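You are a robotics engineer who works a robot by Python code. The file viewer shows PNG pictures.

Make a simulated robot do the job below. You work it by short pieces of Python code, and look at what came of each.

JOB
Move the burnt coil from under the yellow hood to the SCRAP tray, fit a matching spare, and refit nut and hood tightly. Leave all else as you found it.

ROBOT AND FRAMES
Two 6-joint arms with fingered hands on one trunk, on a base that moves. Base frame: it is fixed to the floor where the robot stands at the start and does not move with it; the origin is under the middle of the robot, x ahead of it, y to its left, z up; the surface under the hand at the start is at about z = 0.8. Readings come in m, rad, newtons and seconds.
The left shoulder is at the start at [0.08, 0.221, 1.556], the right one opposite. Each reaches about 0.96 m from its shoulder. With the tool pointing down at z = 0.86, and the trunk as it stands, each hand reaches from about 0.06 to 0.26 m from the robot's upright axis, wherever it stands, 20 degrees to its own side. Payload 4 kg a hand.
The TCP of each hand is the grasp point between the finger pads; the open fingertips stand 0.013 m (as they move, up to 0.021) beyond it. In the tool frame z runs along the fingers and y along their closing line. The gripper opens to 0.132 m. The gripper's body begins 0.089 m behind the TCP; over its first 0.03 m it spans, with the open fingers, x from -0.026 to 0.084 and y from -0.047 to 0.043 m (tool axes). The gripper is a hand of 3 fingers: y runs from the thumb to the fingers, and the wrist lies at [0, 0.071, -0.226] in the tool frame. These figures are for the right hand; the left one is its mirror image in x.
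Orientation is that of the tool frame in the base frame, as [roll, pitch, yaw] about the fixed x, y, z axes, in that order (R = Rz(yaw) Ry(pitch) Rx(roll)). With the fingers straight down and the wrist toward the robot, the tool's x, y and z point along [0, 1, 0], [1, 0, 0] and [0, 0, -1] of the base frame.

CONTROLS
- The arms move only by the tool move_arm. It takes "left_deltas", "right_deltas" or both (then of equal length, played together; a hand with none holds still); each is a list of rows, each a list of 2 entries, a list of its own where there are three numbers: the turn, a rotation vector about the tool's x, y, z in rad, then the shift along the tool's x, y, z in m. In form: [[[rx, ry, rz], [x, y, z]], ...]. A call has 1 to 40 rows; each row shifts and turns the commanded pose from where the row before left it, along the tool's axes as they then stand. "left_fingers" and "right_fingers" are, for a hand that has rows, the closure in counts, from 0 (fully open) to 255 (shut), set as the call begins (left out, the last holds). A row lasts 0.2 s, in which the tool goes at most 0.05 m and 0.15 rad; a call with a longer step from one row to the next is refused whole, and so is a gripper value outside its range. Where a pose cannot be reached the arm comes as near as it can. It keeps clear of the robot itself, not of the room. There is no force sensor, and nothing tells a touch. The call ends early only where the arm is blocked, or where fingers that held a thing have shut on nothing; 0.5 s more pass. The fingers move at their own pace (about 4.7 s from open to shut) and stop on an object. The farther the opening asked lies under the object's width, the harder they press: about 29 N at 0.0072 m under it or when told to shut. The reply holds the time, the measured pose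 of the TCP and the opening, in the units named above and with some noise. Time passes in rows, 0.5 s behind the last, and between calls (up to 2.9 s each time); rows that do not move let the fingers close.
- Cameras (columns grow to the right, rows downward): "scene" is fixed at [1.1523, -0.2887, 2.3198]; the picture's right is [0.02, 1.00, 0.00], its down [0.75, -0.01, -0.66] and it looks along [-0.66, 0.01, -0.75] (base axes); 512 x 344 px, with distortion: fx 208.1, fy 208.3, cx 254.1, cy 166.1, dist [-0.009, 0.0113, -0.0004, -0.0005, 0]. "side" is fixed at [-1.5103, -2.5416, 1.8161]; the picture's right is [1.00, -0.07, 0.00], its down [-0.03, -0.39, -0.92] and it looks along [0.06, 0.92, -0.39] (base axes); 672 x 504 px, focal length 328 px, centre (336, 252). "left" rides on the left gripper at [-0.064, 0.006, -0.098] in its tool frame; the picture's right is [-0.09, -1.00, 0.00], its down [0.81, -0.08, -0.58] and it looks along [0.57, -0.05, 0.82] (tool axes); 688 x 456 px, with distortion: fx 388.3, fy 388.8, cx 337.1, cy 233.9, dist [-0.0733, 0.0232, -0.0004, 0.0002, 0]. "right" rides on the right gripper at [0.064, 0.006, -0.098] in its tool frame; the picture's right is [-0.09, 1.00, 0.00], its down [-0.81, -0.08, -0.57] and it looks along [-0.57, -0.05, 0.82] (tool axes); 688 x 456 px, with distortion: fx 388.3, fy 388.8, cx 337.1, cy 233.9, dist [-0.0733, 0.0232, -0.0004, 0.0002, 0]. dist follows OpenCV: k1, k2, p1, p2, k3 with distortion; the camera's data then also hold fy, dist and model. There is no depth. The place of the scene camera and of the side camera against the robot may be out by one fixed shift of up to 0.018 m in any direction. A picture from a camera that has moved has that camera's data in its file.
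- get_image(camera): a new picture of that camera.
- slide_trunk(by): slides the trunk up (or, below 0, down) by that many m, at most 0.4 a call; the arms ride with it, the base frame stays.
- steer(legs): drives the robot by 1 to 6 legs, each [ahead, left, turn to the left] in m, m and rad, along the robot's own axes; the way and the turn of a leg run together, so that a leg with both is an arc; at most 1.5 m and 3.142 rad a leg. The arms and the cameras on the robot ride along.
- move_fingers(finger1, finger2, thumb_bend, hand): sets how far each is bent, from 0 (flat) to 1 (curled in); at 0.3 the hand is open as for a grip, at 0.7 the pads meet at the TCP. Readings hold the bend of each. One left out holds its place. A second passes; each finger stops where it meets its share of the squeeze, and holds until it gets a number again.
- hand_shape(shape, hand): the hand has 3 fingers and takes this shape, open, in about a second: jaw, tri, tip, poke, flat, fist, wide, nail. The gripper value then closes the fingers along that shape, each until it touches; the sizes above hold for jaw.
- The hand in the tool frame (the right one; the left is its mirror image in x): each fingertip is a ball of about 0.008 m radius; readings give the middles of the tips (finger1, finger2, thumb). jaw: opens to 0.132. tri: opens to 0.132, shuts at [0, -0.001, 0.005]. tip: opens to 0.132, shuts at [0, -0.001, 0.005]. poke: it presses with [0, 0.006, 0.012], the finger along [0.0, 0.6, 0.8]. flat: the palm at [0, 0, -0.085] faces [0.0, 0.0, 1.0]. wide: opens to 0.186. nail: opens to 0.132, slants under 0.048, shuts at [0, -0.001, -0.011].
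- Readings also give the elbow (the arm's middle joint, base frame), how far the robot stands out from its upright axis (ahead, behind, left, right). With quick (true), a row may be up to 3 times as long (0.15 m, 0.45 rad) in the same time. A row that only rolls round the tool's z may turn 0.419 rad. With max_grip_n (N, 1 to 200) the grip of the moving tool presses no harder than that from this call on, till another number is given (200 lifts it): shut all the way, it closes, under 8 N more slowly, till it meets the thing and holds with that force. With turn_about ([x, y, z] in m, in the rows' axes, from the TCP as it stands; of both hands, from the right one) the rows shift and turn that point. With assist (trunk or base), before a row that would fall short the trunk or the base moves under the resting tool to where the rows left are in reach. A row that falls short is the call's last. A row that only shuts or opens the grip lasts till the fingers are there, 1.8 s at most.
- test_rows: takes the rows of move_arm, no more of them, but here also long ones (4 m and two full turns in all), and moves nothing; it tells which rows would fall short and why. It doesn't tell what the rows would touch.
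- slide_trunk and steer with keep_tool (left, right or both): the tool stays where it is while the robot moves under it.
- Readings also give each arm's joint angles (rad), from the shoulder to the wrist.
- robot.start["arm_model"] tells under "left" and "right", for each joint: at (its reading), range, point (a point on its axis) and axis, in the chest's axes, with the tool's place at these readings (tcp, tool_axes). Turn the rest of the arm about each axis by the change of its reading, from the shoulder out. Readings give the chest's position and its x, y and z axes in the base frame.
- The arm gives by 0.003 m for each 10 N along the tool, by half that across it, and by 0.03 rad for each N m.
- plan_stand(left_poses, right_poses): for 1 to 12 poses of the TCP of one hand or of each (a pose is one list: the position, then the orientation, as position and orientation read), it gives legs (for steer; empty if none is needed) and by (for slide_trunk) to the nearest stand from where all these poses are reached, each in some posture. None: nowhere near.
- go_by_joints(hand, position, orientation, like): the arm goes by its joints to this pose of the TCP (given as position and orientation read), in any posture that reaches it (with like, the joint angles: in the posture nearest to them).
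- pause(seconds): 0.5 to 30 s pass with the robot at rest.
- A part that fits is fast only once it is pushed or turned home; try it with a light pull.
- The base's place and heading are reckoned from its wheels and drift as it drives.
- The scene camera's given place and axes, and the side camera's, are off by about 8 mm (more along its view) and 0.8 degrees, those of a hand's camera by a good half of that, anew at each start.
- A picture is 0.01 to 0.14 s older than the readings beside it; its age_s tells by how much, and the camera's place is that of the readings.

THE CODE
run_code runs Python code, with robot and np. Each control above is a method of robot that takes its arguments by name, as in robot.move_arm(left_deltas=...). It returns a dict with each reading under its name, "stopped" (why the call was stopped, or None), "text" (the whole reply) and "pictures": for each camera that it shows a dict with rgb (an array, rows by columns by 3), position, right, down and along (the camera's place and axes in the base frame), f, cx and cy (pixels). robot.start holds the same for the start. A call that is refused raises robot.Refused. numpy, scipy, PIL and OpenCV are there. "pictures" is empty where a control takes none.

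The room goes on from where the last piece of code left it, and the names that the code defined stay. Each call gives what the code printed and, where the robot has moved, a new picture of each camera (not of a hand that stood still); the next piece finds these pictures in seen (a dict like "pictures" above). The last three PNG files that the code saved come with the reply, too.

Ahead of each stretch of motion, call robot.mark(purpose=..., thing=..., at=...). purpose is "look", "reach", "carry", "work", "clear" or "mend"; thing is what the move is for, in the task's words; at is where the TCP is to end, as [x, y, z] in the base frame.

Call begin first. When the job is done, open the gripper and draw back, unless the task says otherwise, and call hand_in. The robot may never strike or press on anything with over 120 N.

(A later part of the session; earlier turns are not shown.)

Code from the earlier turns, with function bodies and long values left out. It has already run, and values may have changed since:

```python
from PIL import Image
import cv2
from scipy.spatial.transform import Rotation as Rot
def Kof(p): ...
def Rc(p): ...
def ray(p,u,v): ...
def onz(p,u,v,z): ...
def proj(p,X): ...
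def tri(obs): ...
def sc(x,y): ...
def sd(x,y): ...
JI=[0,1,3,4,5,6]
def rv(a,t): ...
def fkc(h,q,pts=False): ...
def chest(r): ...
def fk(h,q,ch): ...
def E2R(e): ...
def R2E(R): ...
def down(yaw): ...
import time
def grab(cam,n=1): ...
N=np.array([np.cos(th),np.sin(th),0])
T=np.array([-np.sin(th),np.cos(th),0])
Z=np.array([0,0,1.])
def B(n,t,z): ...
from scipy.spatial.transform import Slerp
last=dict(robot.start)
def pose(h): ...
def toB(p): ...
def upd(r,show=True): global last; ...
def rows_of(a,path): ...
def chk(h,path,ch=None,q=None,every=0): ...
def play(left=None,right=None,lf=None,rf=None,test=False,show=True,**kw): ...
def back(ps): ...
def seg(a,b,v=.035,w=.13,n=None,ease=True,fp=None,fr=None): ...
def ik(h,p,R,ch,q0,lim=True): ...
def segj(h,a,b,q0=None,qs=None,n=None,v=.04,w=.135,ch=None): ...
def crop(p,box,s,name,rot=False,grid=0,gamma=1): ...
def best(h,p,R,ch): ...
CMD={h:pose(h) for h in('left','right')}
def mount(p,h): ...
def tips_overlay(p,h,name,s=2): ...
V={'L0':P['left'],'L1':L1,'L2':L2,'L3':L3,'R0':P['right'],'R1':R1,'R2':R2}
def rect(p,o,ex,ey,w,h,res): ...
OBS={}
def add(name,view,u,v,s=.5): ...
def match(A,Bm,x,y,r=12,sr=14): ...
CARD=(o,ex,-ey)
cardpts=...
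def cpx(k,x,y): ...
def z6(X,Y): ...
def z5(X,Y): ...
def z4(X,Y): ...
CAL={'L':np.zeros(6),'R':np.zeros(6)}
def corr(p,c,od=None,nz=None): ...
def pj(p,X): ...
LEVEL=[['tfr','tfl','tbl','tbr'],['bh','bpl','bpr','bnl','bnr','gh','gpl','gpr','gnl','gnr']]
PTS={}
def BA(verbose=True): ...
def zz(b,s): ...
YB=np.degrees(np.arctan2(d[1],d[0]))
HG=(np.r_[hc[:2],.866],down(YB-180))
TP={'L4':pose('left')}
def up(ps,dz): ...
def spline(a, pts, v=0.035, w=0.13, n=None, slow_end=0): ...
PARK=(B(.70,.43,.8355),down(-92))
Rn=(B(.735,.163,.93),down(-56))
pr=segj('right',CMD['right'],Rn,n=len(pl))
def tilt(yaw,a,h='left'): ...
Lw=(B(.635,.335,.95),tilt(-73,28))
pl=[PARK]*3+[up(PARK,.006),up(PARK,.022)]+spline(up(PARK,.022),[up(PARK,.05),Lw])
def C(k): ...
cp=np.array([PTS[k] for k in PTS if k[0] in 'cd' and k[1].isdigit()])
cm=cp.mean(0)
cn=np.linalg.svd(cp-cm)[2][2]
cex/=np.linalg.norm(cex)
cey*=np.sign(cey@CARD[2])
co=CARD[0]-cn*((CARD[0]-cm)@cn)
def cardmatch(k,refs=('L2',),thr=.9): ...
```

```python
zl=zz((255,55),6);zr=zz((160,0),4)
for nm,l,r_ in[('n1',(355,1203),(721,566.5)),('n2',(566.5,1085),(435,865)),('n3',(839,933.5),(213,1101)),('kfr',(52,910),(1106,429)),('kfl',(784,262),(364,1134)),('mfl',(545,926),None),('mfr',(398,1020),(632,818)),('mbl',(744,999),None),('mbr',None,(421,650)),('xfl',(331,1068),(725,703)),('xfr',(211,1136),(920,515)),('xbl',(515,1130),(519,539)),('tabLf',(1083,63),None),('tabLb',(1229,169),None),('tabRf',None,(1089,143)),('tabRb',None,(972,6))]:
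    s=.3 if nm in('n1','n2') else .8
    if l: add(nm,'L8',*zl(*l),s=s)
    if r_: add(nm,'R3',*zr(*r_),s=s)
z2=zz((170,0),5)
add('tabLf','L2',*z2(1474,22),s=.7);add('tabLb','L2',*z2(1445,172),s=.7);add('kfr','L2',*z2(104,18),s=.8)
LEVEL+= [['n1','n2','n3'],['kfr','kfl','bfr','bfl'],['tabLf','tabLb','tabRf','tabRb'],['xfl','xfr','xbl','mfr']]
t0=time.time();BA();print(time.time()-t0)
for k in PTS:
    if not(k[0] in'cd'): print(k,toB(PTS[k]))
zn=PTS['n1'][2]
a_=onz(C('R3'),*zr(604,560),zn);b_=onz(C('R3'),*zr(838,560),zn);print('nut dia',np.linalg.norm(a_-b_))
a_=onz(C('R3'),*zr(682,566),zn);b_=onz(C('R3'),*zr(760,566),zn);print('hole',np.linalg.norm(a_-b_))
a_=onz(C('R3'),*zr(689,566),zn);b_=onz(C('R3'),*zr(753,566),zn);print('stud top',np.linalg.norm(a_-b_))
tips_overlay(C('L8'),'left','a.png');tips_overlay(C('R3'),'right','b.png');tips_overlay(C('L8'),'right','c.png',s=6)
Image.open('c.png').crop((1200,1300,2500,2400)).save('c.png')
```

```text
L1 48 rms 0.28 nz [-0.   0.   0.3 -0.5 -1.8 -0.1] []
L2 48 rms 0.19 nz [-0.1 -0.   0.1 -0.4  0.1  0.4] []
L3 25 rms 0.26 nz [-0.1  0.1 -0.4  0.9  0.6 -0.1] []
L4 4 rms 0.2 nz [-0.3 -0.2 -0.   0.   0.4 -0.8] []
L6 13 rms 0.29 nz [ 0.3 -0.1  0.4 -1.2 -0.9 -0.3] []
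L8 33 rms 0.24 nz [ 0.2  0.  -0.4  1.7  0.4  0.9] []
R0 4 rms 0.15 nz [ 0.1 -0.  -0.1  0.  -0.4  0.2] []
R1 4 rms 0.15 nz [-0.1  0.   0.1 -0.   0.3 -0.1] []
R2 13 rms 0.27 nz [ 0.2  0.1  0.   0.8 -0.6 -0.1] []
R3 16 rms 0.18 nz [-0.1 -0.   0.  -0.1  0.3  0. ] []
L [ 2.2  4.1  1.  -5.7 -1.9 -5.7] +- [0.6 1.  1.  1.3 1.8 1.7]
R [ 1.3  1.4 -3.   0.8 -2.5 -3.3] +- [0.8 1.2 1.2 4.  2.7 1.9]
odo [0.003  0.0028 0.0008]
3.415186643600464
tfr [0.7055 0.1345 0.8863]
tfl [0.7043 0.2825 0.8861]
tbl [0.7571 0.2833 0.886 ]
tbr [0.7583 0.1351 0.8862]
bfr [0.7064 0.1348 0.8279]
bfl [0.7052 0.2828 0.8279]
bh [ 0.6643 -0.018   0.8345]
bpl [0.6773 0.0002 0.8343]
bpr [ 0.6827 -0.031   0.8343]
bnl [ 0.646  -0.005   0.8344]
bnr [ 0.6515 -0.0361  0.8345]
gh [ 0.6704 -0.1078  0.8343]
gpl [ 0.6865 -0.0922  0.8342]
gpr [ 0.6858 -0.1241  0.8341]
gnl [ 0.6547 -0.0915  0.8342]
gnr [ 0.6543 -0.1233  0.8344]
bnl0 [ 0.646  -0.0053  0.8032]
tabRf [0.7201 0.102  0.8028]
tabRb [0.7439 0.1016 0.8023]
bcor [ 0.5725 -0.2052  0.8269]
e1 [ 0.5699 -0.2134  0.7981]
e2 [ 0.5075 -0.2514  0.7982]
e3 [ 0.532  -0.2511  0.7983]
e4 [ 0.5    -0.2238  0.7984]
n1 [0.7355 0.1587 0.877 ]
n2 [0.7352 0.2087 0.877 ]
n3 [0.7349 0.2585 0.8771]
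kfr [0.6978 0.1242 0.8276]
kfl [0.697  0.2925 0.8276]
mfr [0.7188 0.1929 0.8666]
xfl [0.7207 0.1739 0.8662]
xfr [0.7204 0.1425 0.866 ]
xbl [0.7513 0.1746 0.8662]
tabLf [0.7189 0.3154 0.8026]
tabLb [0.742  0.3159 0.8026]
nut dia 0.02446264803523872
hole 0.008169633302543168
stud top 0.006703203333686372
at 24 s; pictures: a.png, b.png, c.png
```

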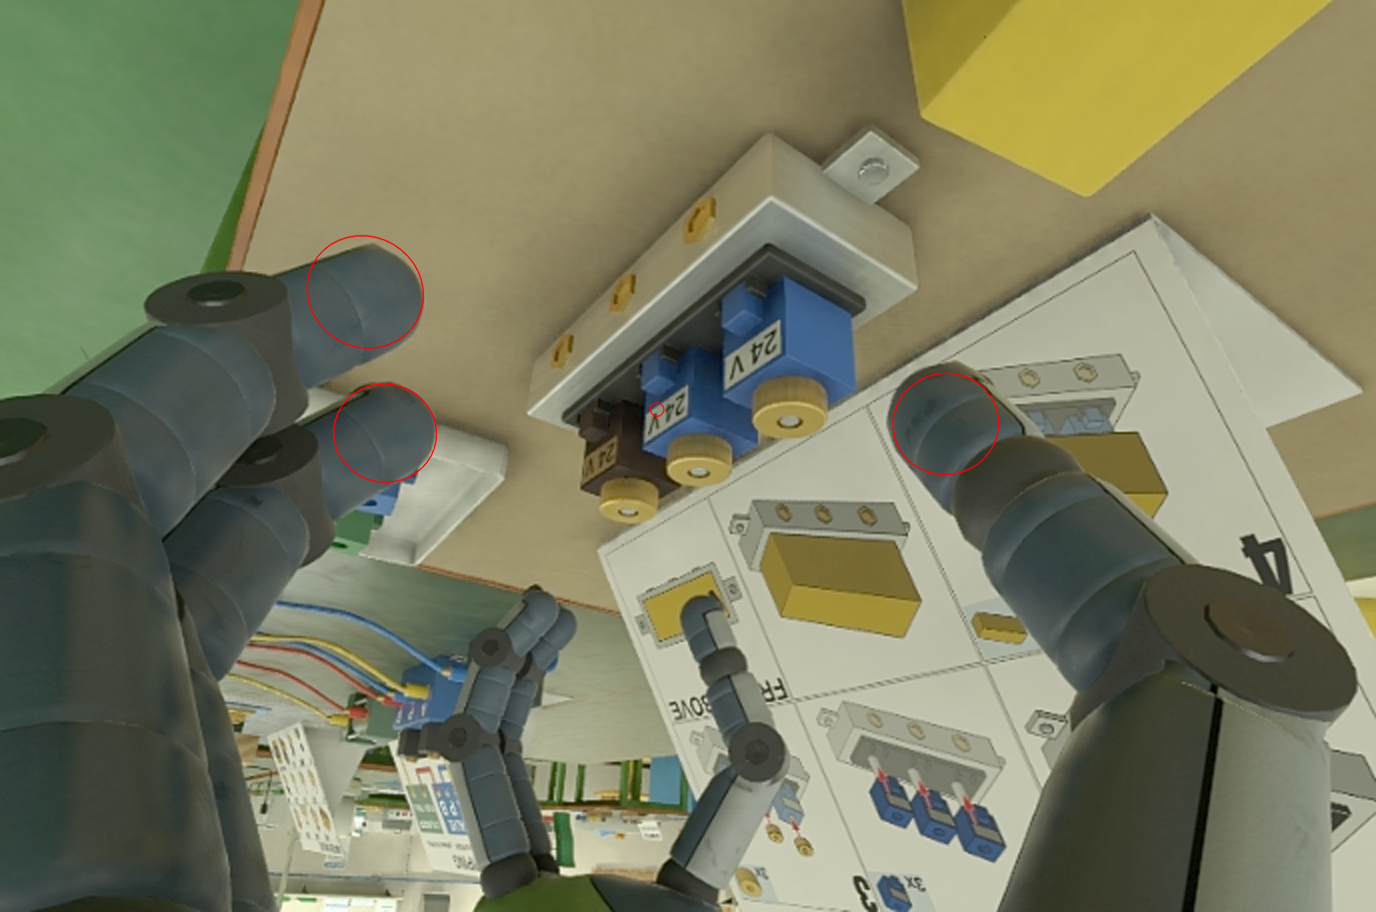

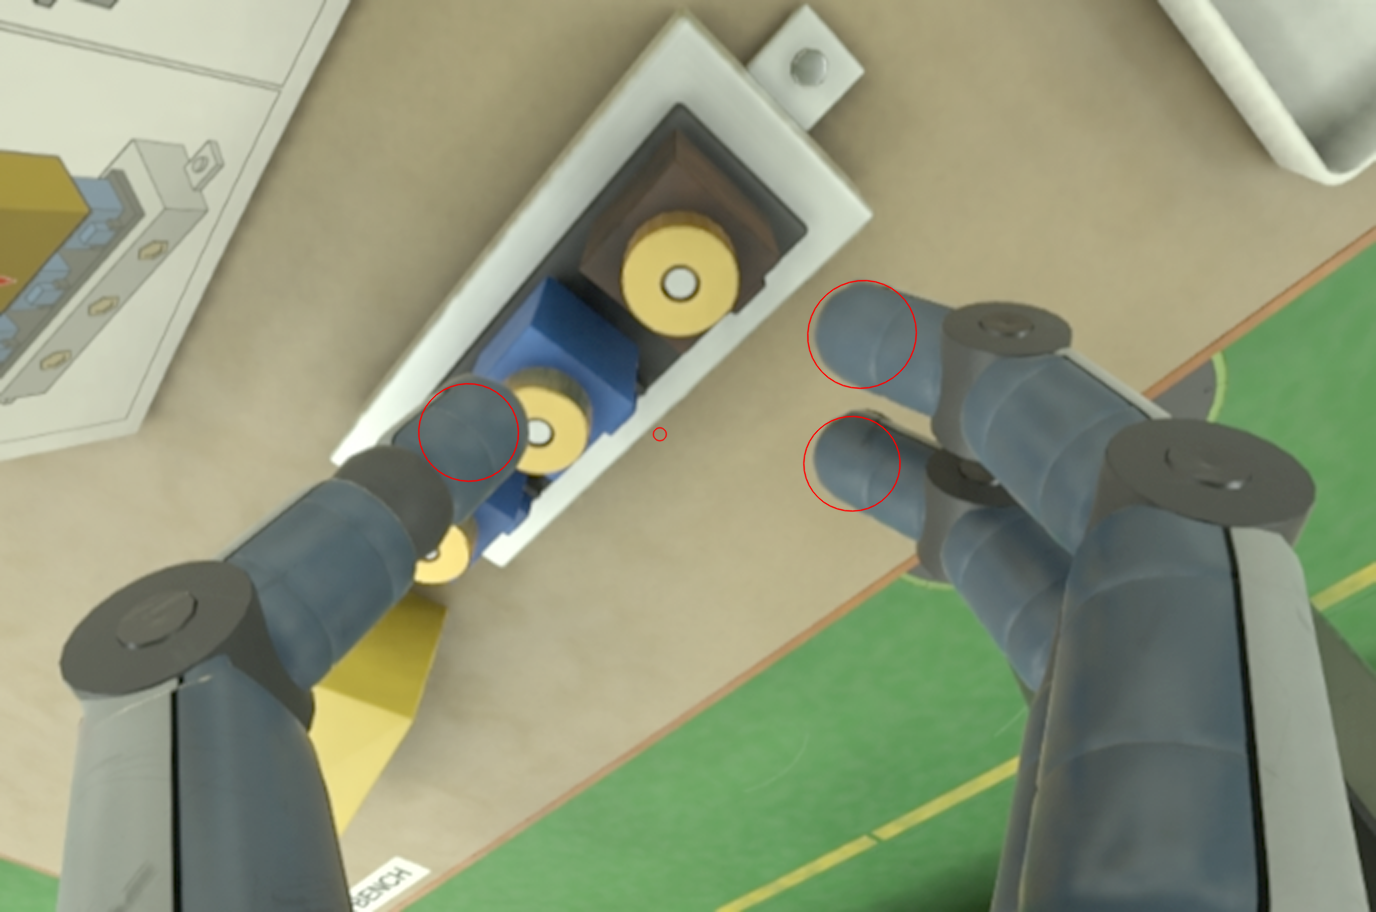

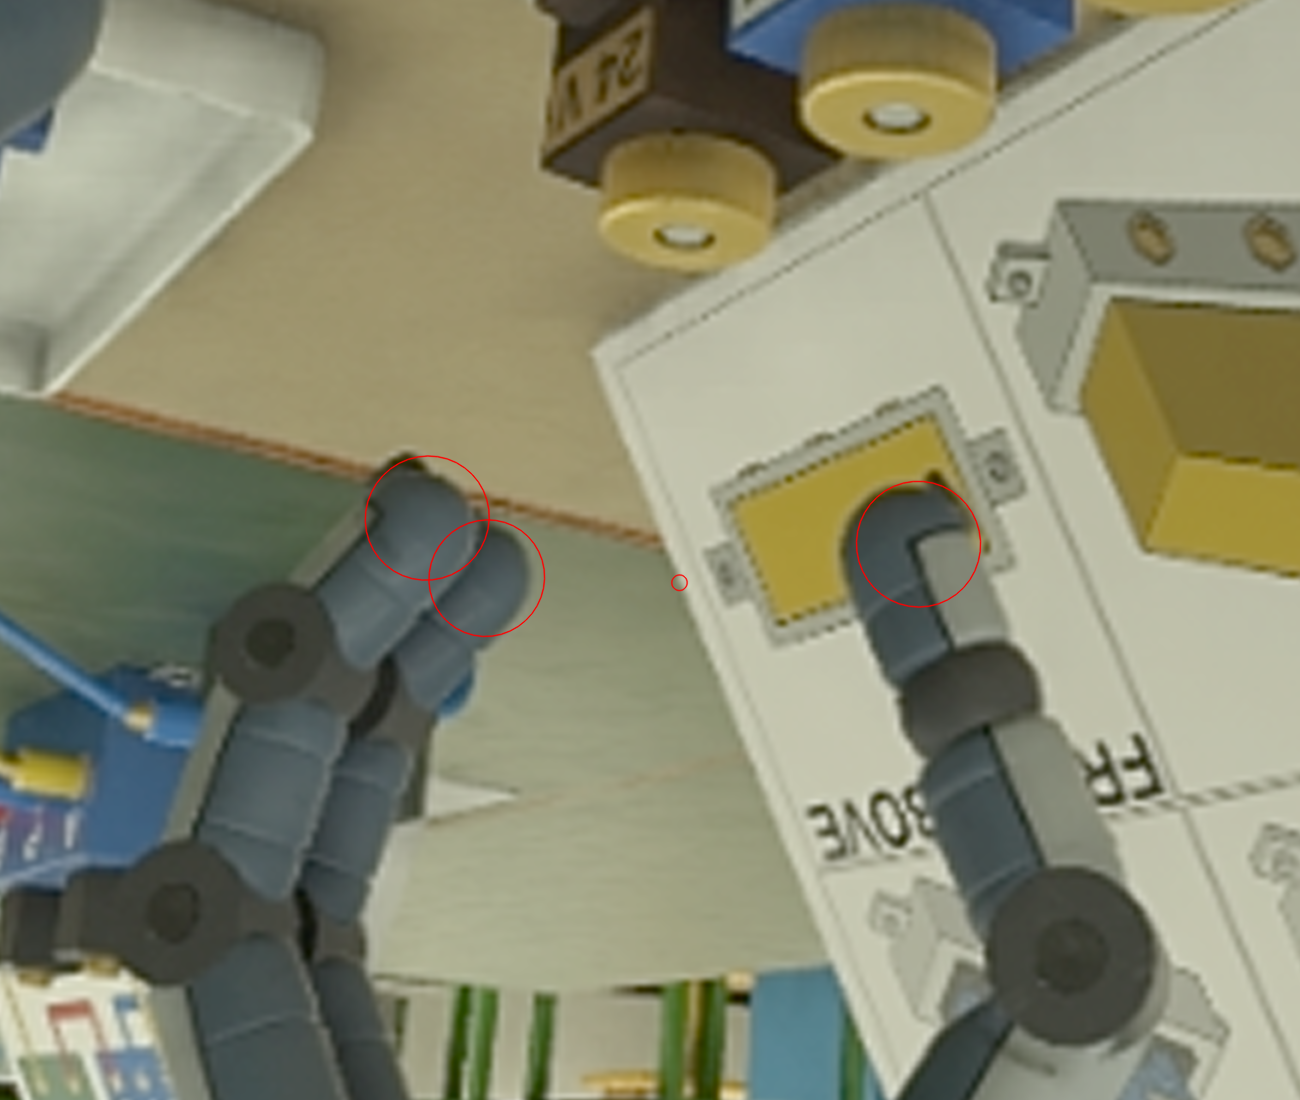

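```python
NUT=PTS['n1'].copy();c0,Rch=chest(last)
OFF=np.array([0,.0021,0])
def npose(yaw,z,c=None,off=None):
    R=down(yaw);c=NUT if c is None else c;off=OFF if off is None else off
    return (np.r_[c[:2],z]-R@off,R)
for dz in(-.015,-.025,-.03,-.035,-.045):
    ch=(c0+dz*Z,Rch);print(dz)
    chk('right',[npose(y,.881) for y in range(-66,271,8)],ch=ch)
p,R=fk('right',last['right_joint angles'],chest(last));print('model - measured',toB(p-pose('right')[0]),np.degrees(Rot.from_matrix(R@pose('right')[1].T).as_rotvec()))
```

```text
-0.015
right n 43 worst 0.0 qmin [-0.48  0.16  0.36 -0.71 -1.82 -2.98] qmax [-0.21  0.75  1.31  0.71 -0.78  2.64] end [-0.36  0.16  1.31 -0.11 -0.78 -2.98]
-0.025
right n 43 worst 0.0 qmin [-0.48  0.16  0.51 -0.7  -1.9  -2.98] qmax [-0.21  0.69  1.34  0.71 -0.81  2.65] end [-0.36  0.16  1.34 -0.1  -0.81 -2.98]
-0.03
right n 43 worst 0.0 qmin [-0.48  0.16  0.56 -0.7  -1.93 -2.98] qmax [-0.21  0.67  1.36  0.7  -0.83  2.66] end [-0.36  0.16  1.36 -0.1  -0.83 -2.98]
-0.035
right n 43 worst 0.0 qmin [-0.48  0.15  0.6  -0.7  -1.96 -2.98] qmax [-0.21  0.65  1.38  0.7  -0.84  2.66] end [-0.36  0.15  1.38 -0.1  -0.84 -2.98]
-0.045
right n 43 worst 0.0002 qmin [-0.48  0.15  0.68 -0.7  -2.01 -2.99] qmax [-0.21  0.63  1.41  0.7  -0.87  2.67] end [-0.36  0.15  1.41 -0.1  -0.87 -2.99]
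model - measured [-0.0056 -0.0004  0.0039] [-0.0252 -0.1652  0.0447]
at 24 s; pictures: none, as the robot has not moved
```

```python
def trunk(by,keep=None):
    z0={h:pose(h)[0] for h in CMD}
    r=robot.slide_trunk(by=by,**({'keep_tool':keep} if keep else {}));upd(r)
    for h in CMD:
        if keep not in(h,'both'): CMD[h]=up(CMD[h],by)
        print(h,'meas-CMD',(toB(pose(h)[0]-CMD[h][0])*1000).round(1))
    return r
g=npose(-70,.8815)
robot.mark(purpose="reach",thing="nut",at=g[0].tolist())
trunk(-.02)
V['R4']=grab('right',4);TP['R4']=pose('right')
pr=seg(CMD['right'],g,n=4)
r=play(None,pr,rf=182)
V['R5']=grab('right',4);TP['R5']=pose('right');V['L9']=grab('left',6);TP['L9']=pose('left')
def nutcrop(p,name,X=None,w=60,s=8):
    u,v=proj(p,NUT if X is None else X)[0].astype(int);crop(p,(u-w,v-w*2//3,u+w,v+w*2//3),s,name,rot=True,gamma=.6)
nutcrop(C('L9'),'a.png');print(last['right_fingertips'])
```

```text
left B [0.6347 0.3363 0.9281] rpy [180.  -28.  -72.9] w 0.0732 bend [0.48, 0.48, 0.47] q [-0.155, -0.328, 0.0, 1.895, -0.199, -0.754, -2.182]
right B [0.7351 0.1635 0.911 ] rpy [179.8  -0.1 -56. ] w 0.0456 bend [0.56, 0.56, 0.56] q [-0.283, 0.157, 0.0, 1.428, 0.408, -1.004, 2.471]
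t 24.4 chest [0.2319, 0.158, 1.5355] base [0.2298, 0.1558, -0.237]
left meas-CMD [-0.3  1.3 -1.9]
right meas-CMD [0.1 0.5 1. ]
left B [0.6342 0.3364 0.9279] rpy [-179.9  -28.   -73. ] w 0.0732 bend [0.48, 0.48, 0.47] q [-0.155, -0.33, 0.0, 1.894, -0.199, -0.752, -2.18]
right B [0.7378 0.1595 0.8832] rpy [-179.8    0.   -70.2] w 0.0377 bend [0.59, 0.59, 0.59] q [-0.307, 0.15, 0.0, 1.349, 0.243, -0.833, 2.759]
t 26.3 chest [0.2318, 0.1572, 1.536] base [0.2298, 0.1558, -0.237]
right err mm [ 0.6 -0.4  1.7] rot deg [ 0.11 -0.17 -0.19]
[[0.0123, 0.0266, 0.0052], [-0.0124, 0.0273, 0.0052], [0.0004, -0.0279, 0.0045]]
at 26 s; pictures: scene, right, left, side, a.png
```

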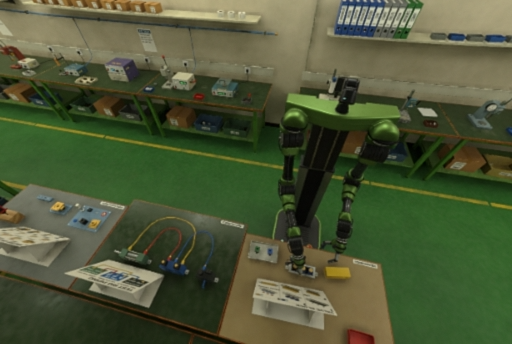

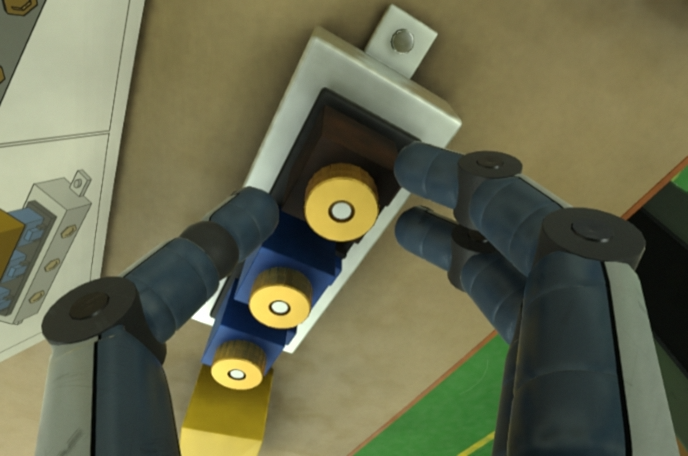

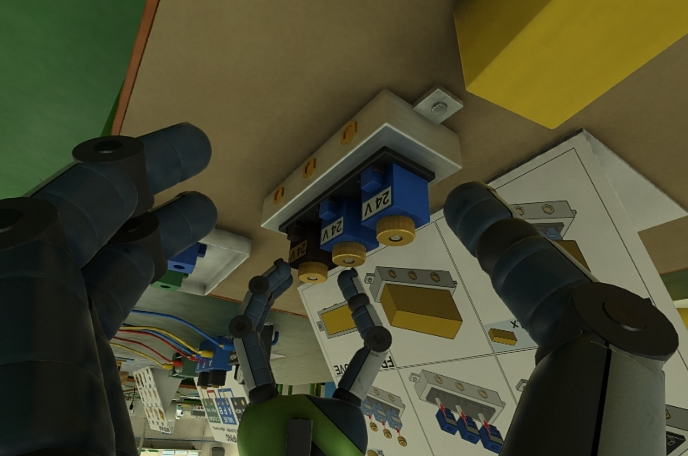

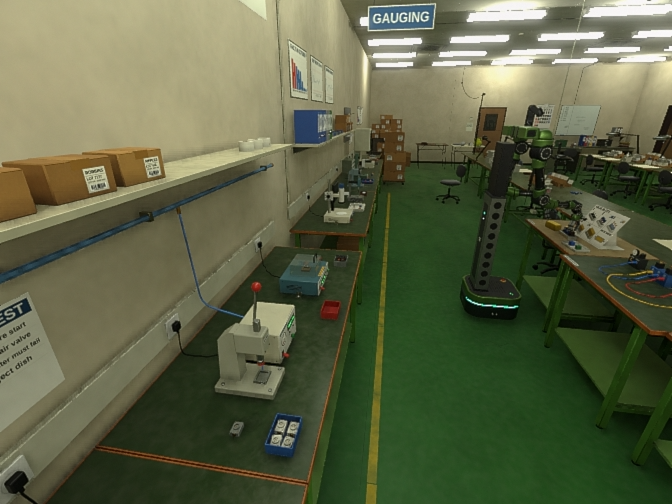

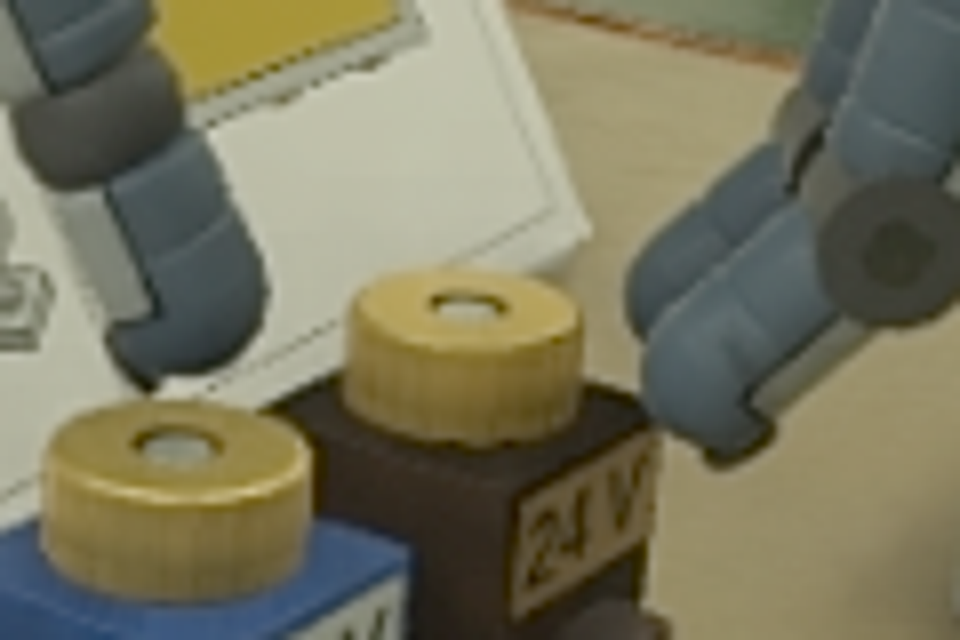

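```python
from scipy import ndimage as ndi
def stud(p,X):
    u,v=proj(p,X)[0];d=np.linalg.norm(X-p['position']);r=int(.008/d*388)+2;u0,v0=int(u)-r,int(v)-r
    a=cv2.resize(p['rgb'][v0:v0+2*r,u0:u0+2*r].astype(np.float32),None,fx=8,fy=8,interpolation=cv2.INTER_CUBIC)
    y=a[...,0]-a[...,2];m=y<.5*np.median(y);lb,n=ndi.label(m);k=lb[8*r,8*r]
    if k==0: return None
    m=ndi.binary_fill_holes(lb==k)
    if m[0].any() or m[-1].any() or m[:,0].any() or m[:,-1].any(): return None
    cy,cx=ndi.center_of_mass(m);return u0+(cx+.5)/8-.5,v0+(cy+.5)/8-.5
for k in('R3','R4','R5','L8','L9'):
    for nm in('n1','n2','n3'):
        s=stud(C(k),PTS[nm]);print(k,nm,None if s is None else (np.array(s)-proj(C(k),PTS[nm])[0]).round(2))
        if s and np.linalg.norm(np.array(s)-proj(C(k),PTS[nm])[0])<6: add(nm,k,*s,s=.3)
for k in('R4','R5','L9'): cardmatch(k,('L2','L3'))
BA()
NUT=PTS['n1'].copy();print(toB(NUT),toB(PTS['xfl']))
tp,tR=pose('right');print('nut top in tool',tR.T@(NUT-tp))
```

```text
R3 n1 [-0.46  0.18]
R3 n2 None
R3 n3 None
R4 n1 [-1.15 -1.78]
R4 n2 None
R4 n3 None
R5 n1 [-2.71  3.9 ]
R5 n2 [-2.47  3.28]
R5 n3 [-2.45  2.68]
L8 n1 None
L8 n2 None
L8 n3 None
L9 n1 None
L9 n2 [1.46 0.63]
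L9 n3 [1.18 1.06]
R4 matches 3
R5 matches 5
L9 matches 17
L1 48 rms 0.29 nz [-0.   0.   0.3 -0.7 -1.9 -0.1] []
L2 48 rms 0.19 nz [ 0.  -0.1  0.1 -0.6 -0.2  0.2] []
L3 25 rms 0.26 nz [-0.1  0.1 -0.5  1.1  0.3 -0.1] []
L4 4 rms 0.34 nz [-0.2 -0.1  0.   0.2 -0.  -1. ] []
L6 13 rms 0.31 nz [ 0.4 -0.1  0.4 -1.  -1.  -0.2] []
L8 33 rms 0.24 nz [ 0.4 -0.  -0.3  2.1  0.4  0.8] []
L9 19 rms 0.21 nz [-0.4  0.1 -0.1 -0.4  0.2 -0. ] []
R0 4 rms 0.14 nz [ 0.1 -0.  -0.1 -0.  -0.3  0.1] []
R1 4 rms 0.15 nz [-0.1  0.   0.   0.   0.2 -0.1] []
R2 13 rms 0.32 nz [ 0.2  0.2  0.1  1.1 -0.9 -0.1] []
R3 16 rms 0.23 nz [ 0.2  0.   0.3  0.3 -0.3 -0.4] []
R4 4 rms 0.46 nz [-0.3  0.6 -0.1  0.6  1.1  0.5] []
R5 8 rms 0.32 nz [-0.2 -0.8 -0.3 -1.1  0.4  0. ] []
L [ 2.4  3.8  1.1 -6.  -2.  -4.8] +- [0.6 0.9 1.  1.3 1.6 1.6]
R [ 1.3  0.8 -2.7 -0.5 -2.6 -2.5] +- [0.6 1.  1.  3.3 2.5 1.7]
odo [0.0031 0.0029 0.0006]
[0.7359 0.1589 0.8768] [0.7212 0.174  0.866 ]
nut top in tool [-0.0005  0.002   0.0064]
at 26 s; pictures: none, as the robot has not moved
```

```python
X=onz(C('R5'),*OBS['n1']['R5'][:2],NUT[2]);print('direct',tR.T@(X-tp))
# place of the nut in commanded coordinates
NC=CMD['right'][0]+ (X-tp)*.7+(NUT-tp)*.3;print('NC',toB(NC))
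g=npose(-70,.8792,NC)
robot.mark(purpose="reach",thing="nut",at=g[0].tolist())
r=play(None,[g]*3,rf=255)
V['R6']=grab('right',4);TP['R6']=pose('right');V['L10']=grab('left',6);TP['L10']=pose('left')
nutcrop(C('L10'),'a.png');nutcrop(C('R6'),'b.png',w=120,s=4);print(last['right_fingertips'],stud(C('R6'),NUT))
```

```text
direct [-0.0016  0.0014  0.0064]
NC [0.7352 0.1601 0.8751]
left B [0.6342 0.3364 0.9278] rpy [-179.9  -28.   -73. ] w 0.0732 bend [0.48, 0.48, 0.47] q [-0.155, -0.33, 0.0, 1.894, -0.199, -0.752, -2.18]
right B [0.7377 0.1608 0.8802] rpy [-179.7   -0.1  -70.3] w 0.0192 bend [0.62, 0.63, 0.65] q [-0.309, 0.152, 0.0, 1.342, 0.243, -0.824, 2.759]
t 27.4 chest [0.2318, 0.1572, 1.536] base [0.2298, 0.1558, -0.237]
right err mm [ 0.8 -0.4  1. ] rot deg [ 0.05 -0.28 -0.3 ]
[[0.0117, 0.0222, 0.0053], [-0.0115, 0.0182, 0.0061], [0.0004, -0.0181, 0.0055]] (np.float64(343.13971275216414), np.float64(212.0630958509705))
at 27 s; pictures: scene, right, side, a.png, b.png
```

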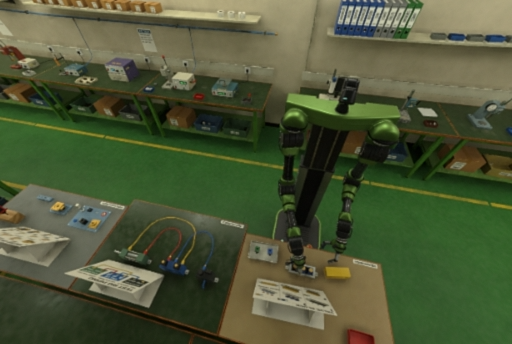

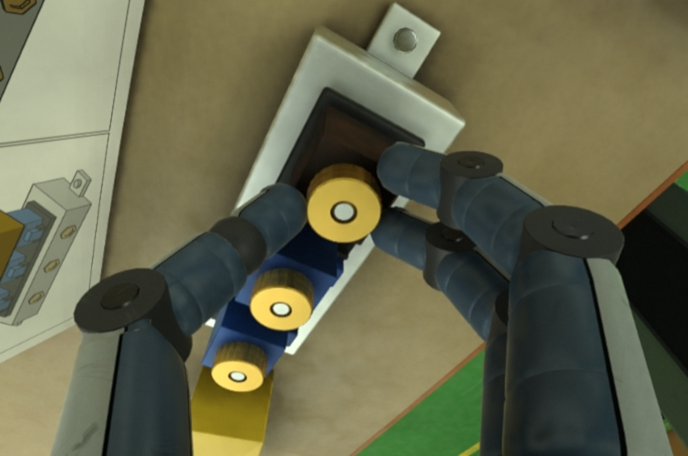

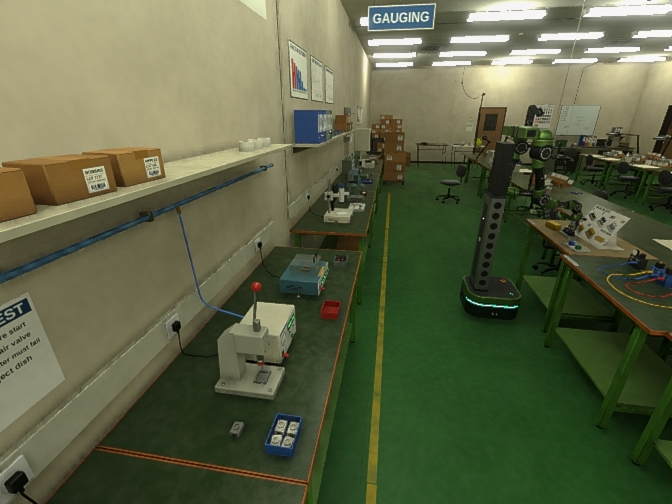

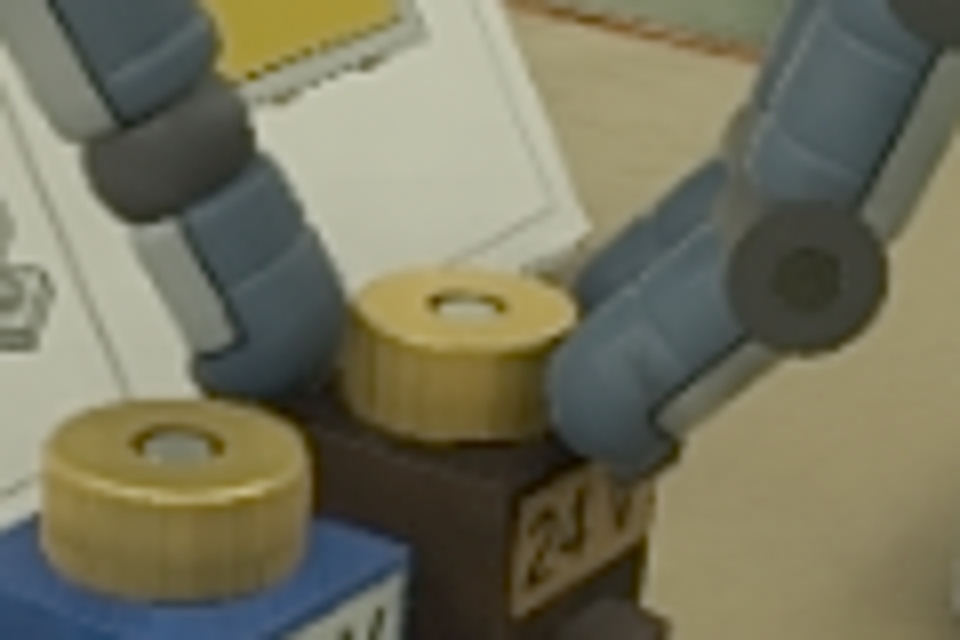

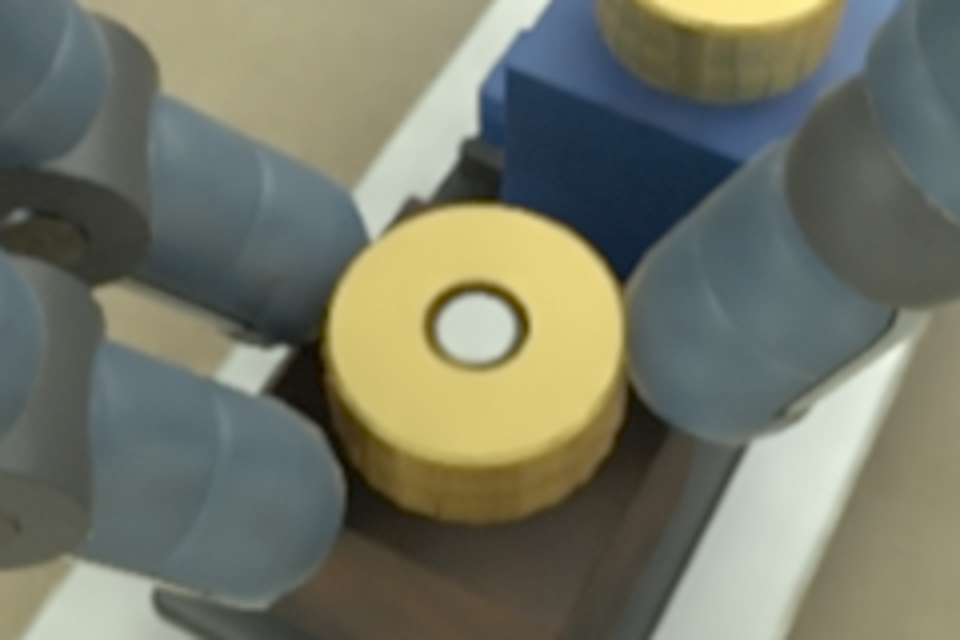

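```python
g=npose(-70,.8804,NC)
robot.mark(purpose="work",thing="nut",at=g[0].tolist())
r=play(None,[g]*2,rf=255)
def look(tag,cams='RL'):
    if 'R' in cams: V['R'+tag]=grab('right',4);TP['R'+tag]=pose('right')
    if 'L' in cams: V['L'+tag]=grab('left',6);TP['L'+tag]=pose('left')
def nutlook(tag):
    look(tag);nutcrop(C('L'+tag),'a.png');nutcrop(C('R'+tag),'b.png',w=120,s=4);print(last['right_fingertips'],stud(C('R'+tag),NUT))
nutlook('11')
```

```text
left B [0.6347 0.3364 0.9277] rpy [180.  -28.  -72.9] w 0.0732 bend [0.48, 0.48, 0.47] q [-0.155, -0.33, 0.0, 1.894, -0.199, -0.752, -2.18]
right B [0.7377 0.1607 0.8799] rpy [-179.9   -0.1  -70.3] w 0.0204 bend [0.62, 0.64, 0.64] q [-0.309, 0.152, 0.0, 1.342, 0.241, -0.827, 2.761]
t 27.9 chest [0.2324, 0.1569, 1.5345] base [0.2298, 0.1558, -0.237]
right err mm [ 0.8 -0.5 -0.5] rot deg [-0.04 -0.14 -0.3 ]
[[0.0119, 0.0207, 0.0055], [-0.0118, 0.0177, 0.005], [-0.0004, -0.0184, 0.0031]] (np.float64(342.76748250067305), np.float64(213.18308670820352))
at 28 s; pictures: scene, side, a.png, b.png
```

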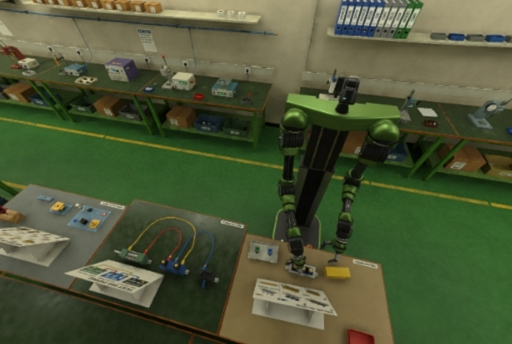

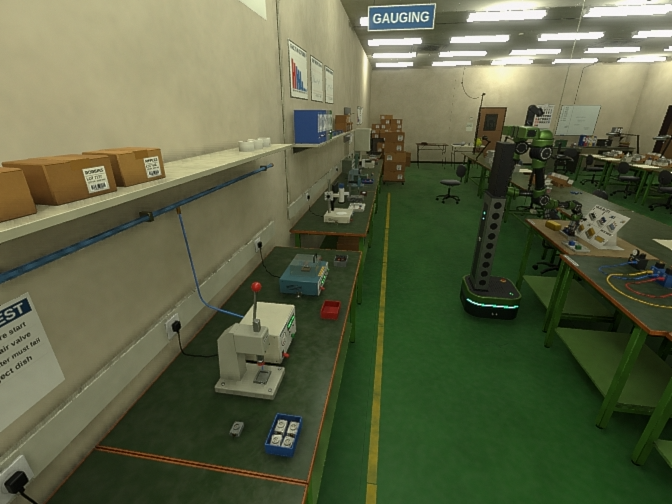

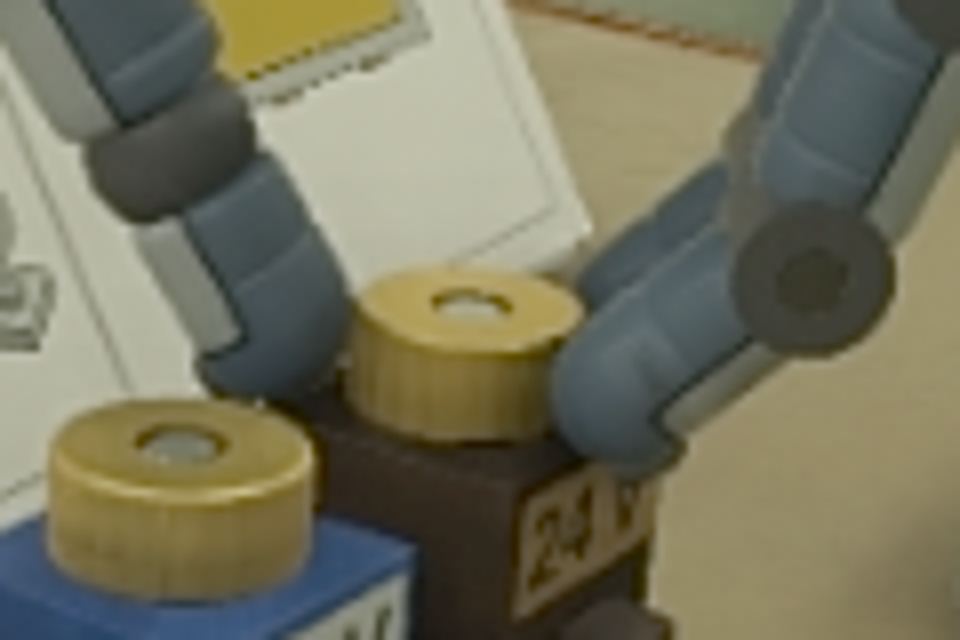

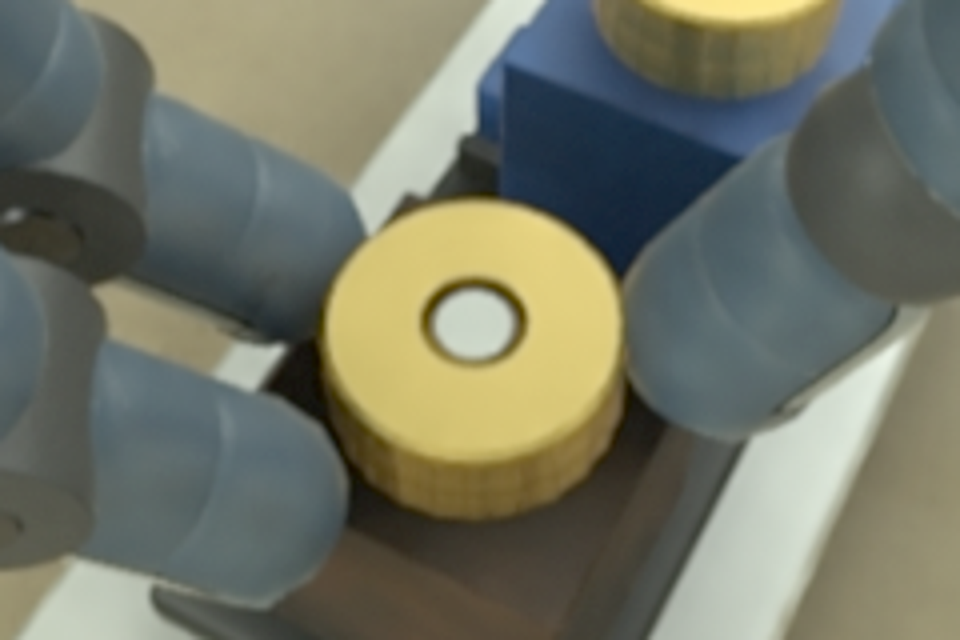

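```python
def turn(y0,y1,z0,z1,c=None,step=8.2,off=None,fz=None):
    n=int(np.ceil(abs(y1-y0)/step))+1;wt=np.ones(n);wt[0]=wt[-1]=.5;s=np.cumsum(wt)/wt.sum();fz=fz or(lambda x:x)
    return [npose(y0+(y1-y0)*x,z0+(z1-z0)*fz(x),NC if c is None else c,off) for x in s]
pr=turn(-70,50,.8804,.882,fz=lambda x:min(1,x*4))
r=play(None,pr)
nutlook('12')
```

```text
STOPPED stopped in row 16 (right hand): the held thing left the tool; the commanded pose is now the measured one
left B [0.6356 0.3368 0.9273] rpy [180.  -28.  -72.9] w 0.0732 bend [0.48, 0.48, 0.47] q [-0.152, -0.326, 0.0, 1.89, -0.195, -0.75, -2.185]
right B [0.7272 0.1427 0.8799] rpy [179.3   3.1  40. ] w 0.0168 bend [0.64, 0.69, 0.67] q [-0.232, 0.508, 0.0, 0.819, 0.487, -1.817, 0.881]
t 31.6 chest [0.2336, 0.156, 1.5354] base [0.2302, 0.1557, -0.237]
right err mm [ -6.1 -18.3  -2.1] rot deg [-3.    1.03 -9.99]
[[0.0116, 0.0182, 0.0051], [-0.0124, 0.0109, 0.0039], [0.0007, -0.0095, 0.0002]] (np.float64(317.0539026048135), np.float64(163.11297665402302))
at 32 s; pictures: scene, right, side, a.png, b.png
```

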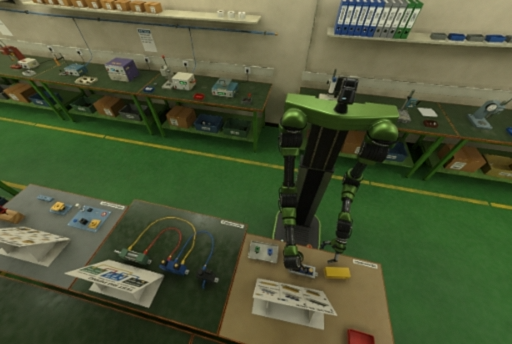

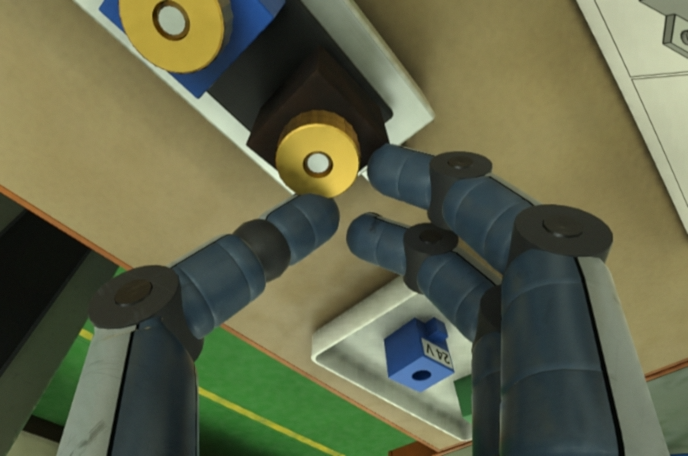

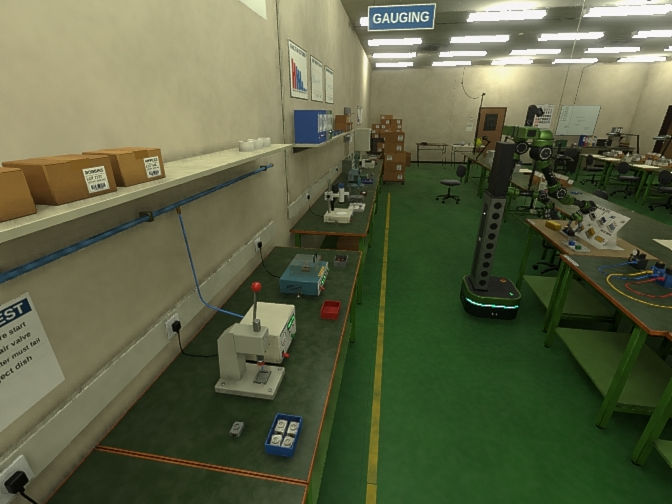

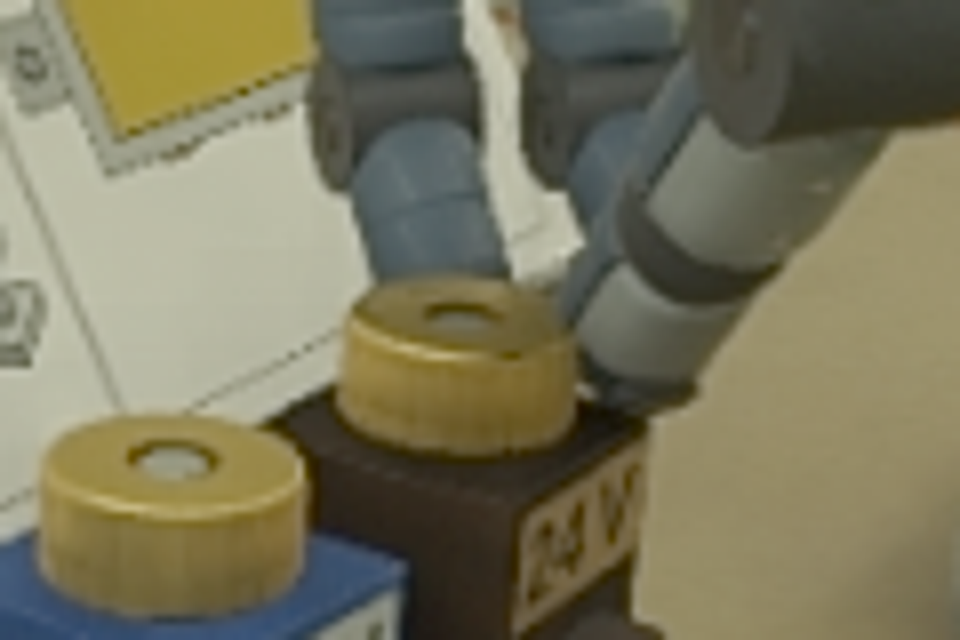

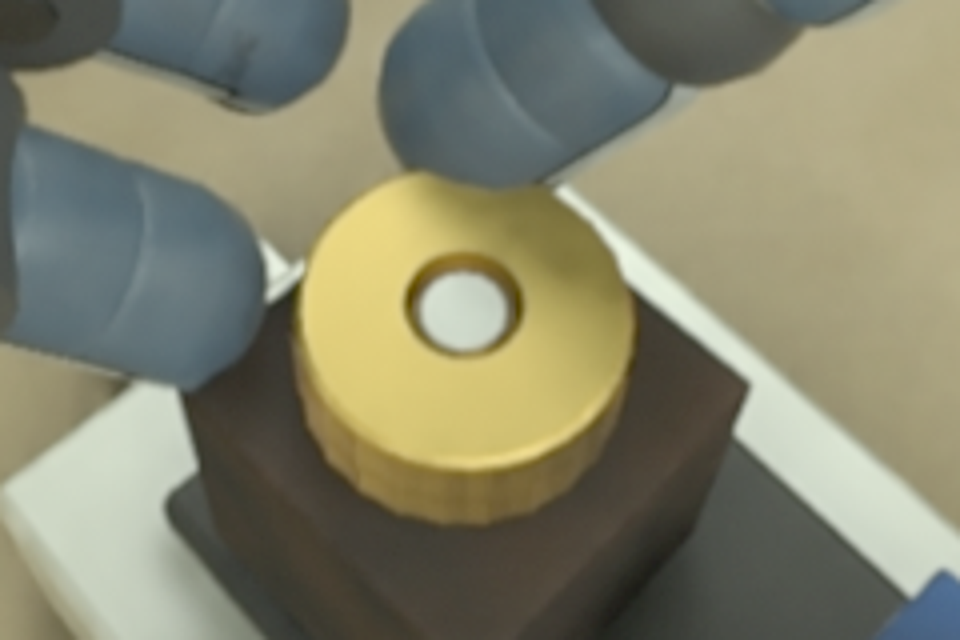

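```python
print(r['text'][:200])
for y in(30,40,50): print(y,ik('right',*npose(y,.882,NC),chest(last),last['right_joint angles'])[0][JI].round(3))
def circ(c,r_,n=48): return np.array([c+r_*(np.cos(a)*N+np.sin(a)*T) for a in np.linspace(0,2*np.pi,n)])
def ball(p,X,rr=.008):
    d=X-p['position'];d/=np.linalg.norm(d);a=np.cross(d,[0,0,1]);a/=np.linalg.norm(a);b=np.cross(d,a)
    return np.array([X+rr*(np.cos(k)*a+np.sin(k)*b) for k in np.linspace(0,6.283,40)])
def sq(c,hw,yaw,hl=None):
    hl=hl or hw;R=rv(Z,np.radians(yaw));return np.array([c+R@np.array([a*hw,b*hl,0]) for a,b in[(1,1),(1,-1),(-1,-1),(-1,1),(1,1)]])
def overlay(p,polys,name,X=None,w=60,s=10,rot=True,shift=(0,0),gamma=.6,h=None):
    h=h or w*2//3
    u,v=proj(p,NUT if X is None else X)[0].astype(int);u0,v0=max(0,u-w),max(0,v-h)
    im=cv2.resize((255*(p['rgb'][v0:v0+2*h,u0:u0+2*w]/255.)**gamma).astype(np.uint8),None,fx=s,fy=s,interpolation=cv2.INTER_CUBIC)
    for P_ in polys:
        pts=(proj(p,P_)+shift-[u0,v0]+.5)*s-.5
        cv2.polylines(im,[np.round(pts*16).astype(np.int32)],False,(255,0,0),1,cv2.LINE_AA,4)
    im=Image.fromarray(im);(im.rotate(180) if rot else im).save(name)
def atz(X,z): return np.r_[X[:2],z]
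model=[circ(atz(NUT,.877),.012),circ(atz(NUT,.866),.012),sq(atz(NUT,.866),.016,YB)]
for nm,k,tk,tips in[('a.png','L9','R5',[[0.0123,0.0266,0.0052],[-0.0124,0.0273,0.0052],[0.0004,-0.0279,0.0045]]),('b.png','L11','R11',[[0.0119,0.0207,0.0055],[-0.0118,0.0177,0.005],[-0.0004,-0.0184,0.0031]]),('c.png','L12','R12',last['right_fingertips'])]:
    p=C(k);overlay(p,model+[ball(p,TP[tk][0]+TP[tk][1]@np.array(t)) for t in tips],nm)
```

```text
clock: 31.6
left_position: [0.6982, 0.173, 0.9273]
left_orientation: [3.141, -0.489, -1.273]
left_grip_width: 0.0732
left_shape: jaw
left_bend: [0.48, 0.48, 0.47]
left_fingertips: [[-0.0125, 0.0435, 0
30 [-0.229  0.484  0.856  0.594 -1.717  1.01 ]
40 [-0.242  0.527  0.786  0.528 -1.777  0.86 ]
50 [-0.258  0.568  0.715  0.451 -1.823  0.707]
at 32 s; pictures: a.png, b.png, c.png
```

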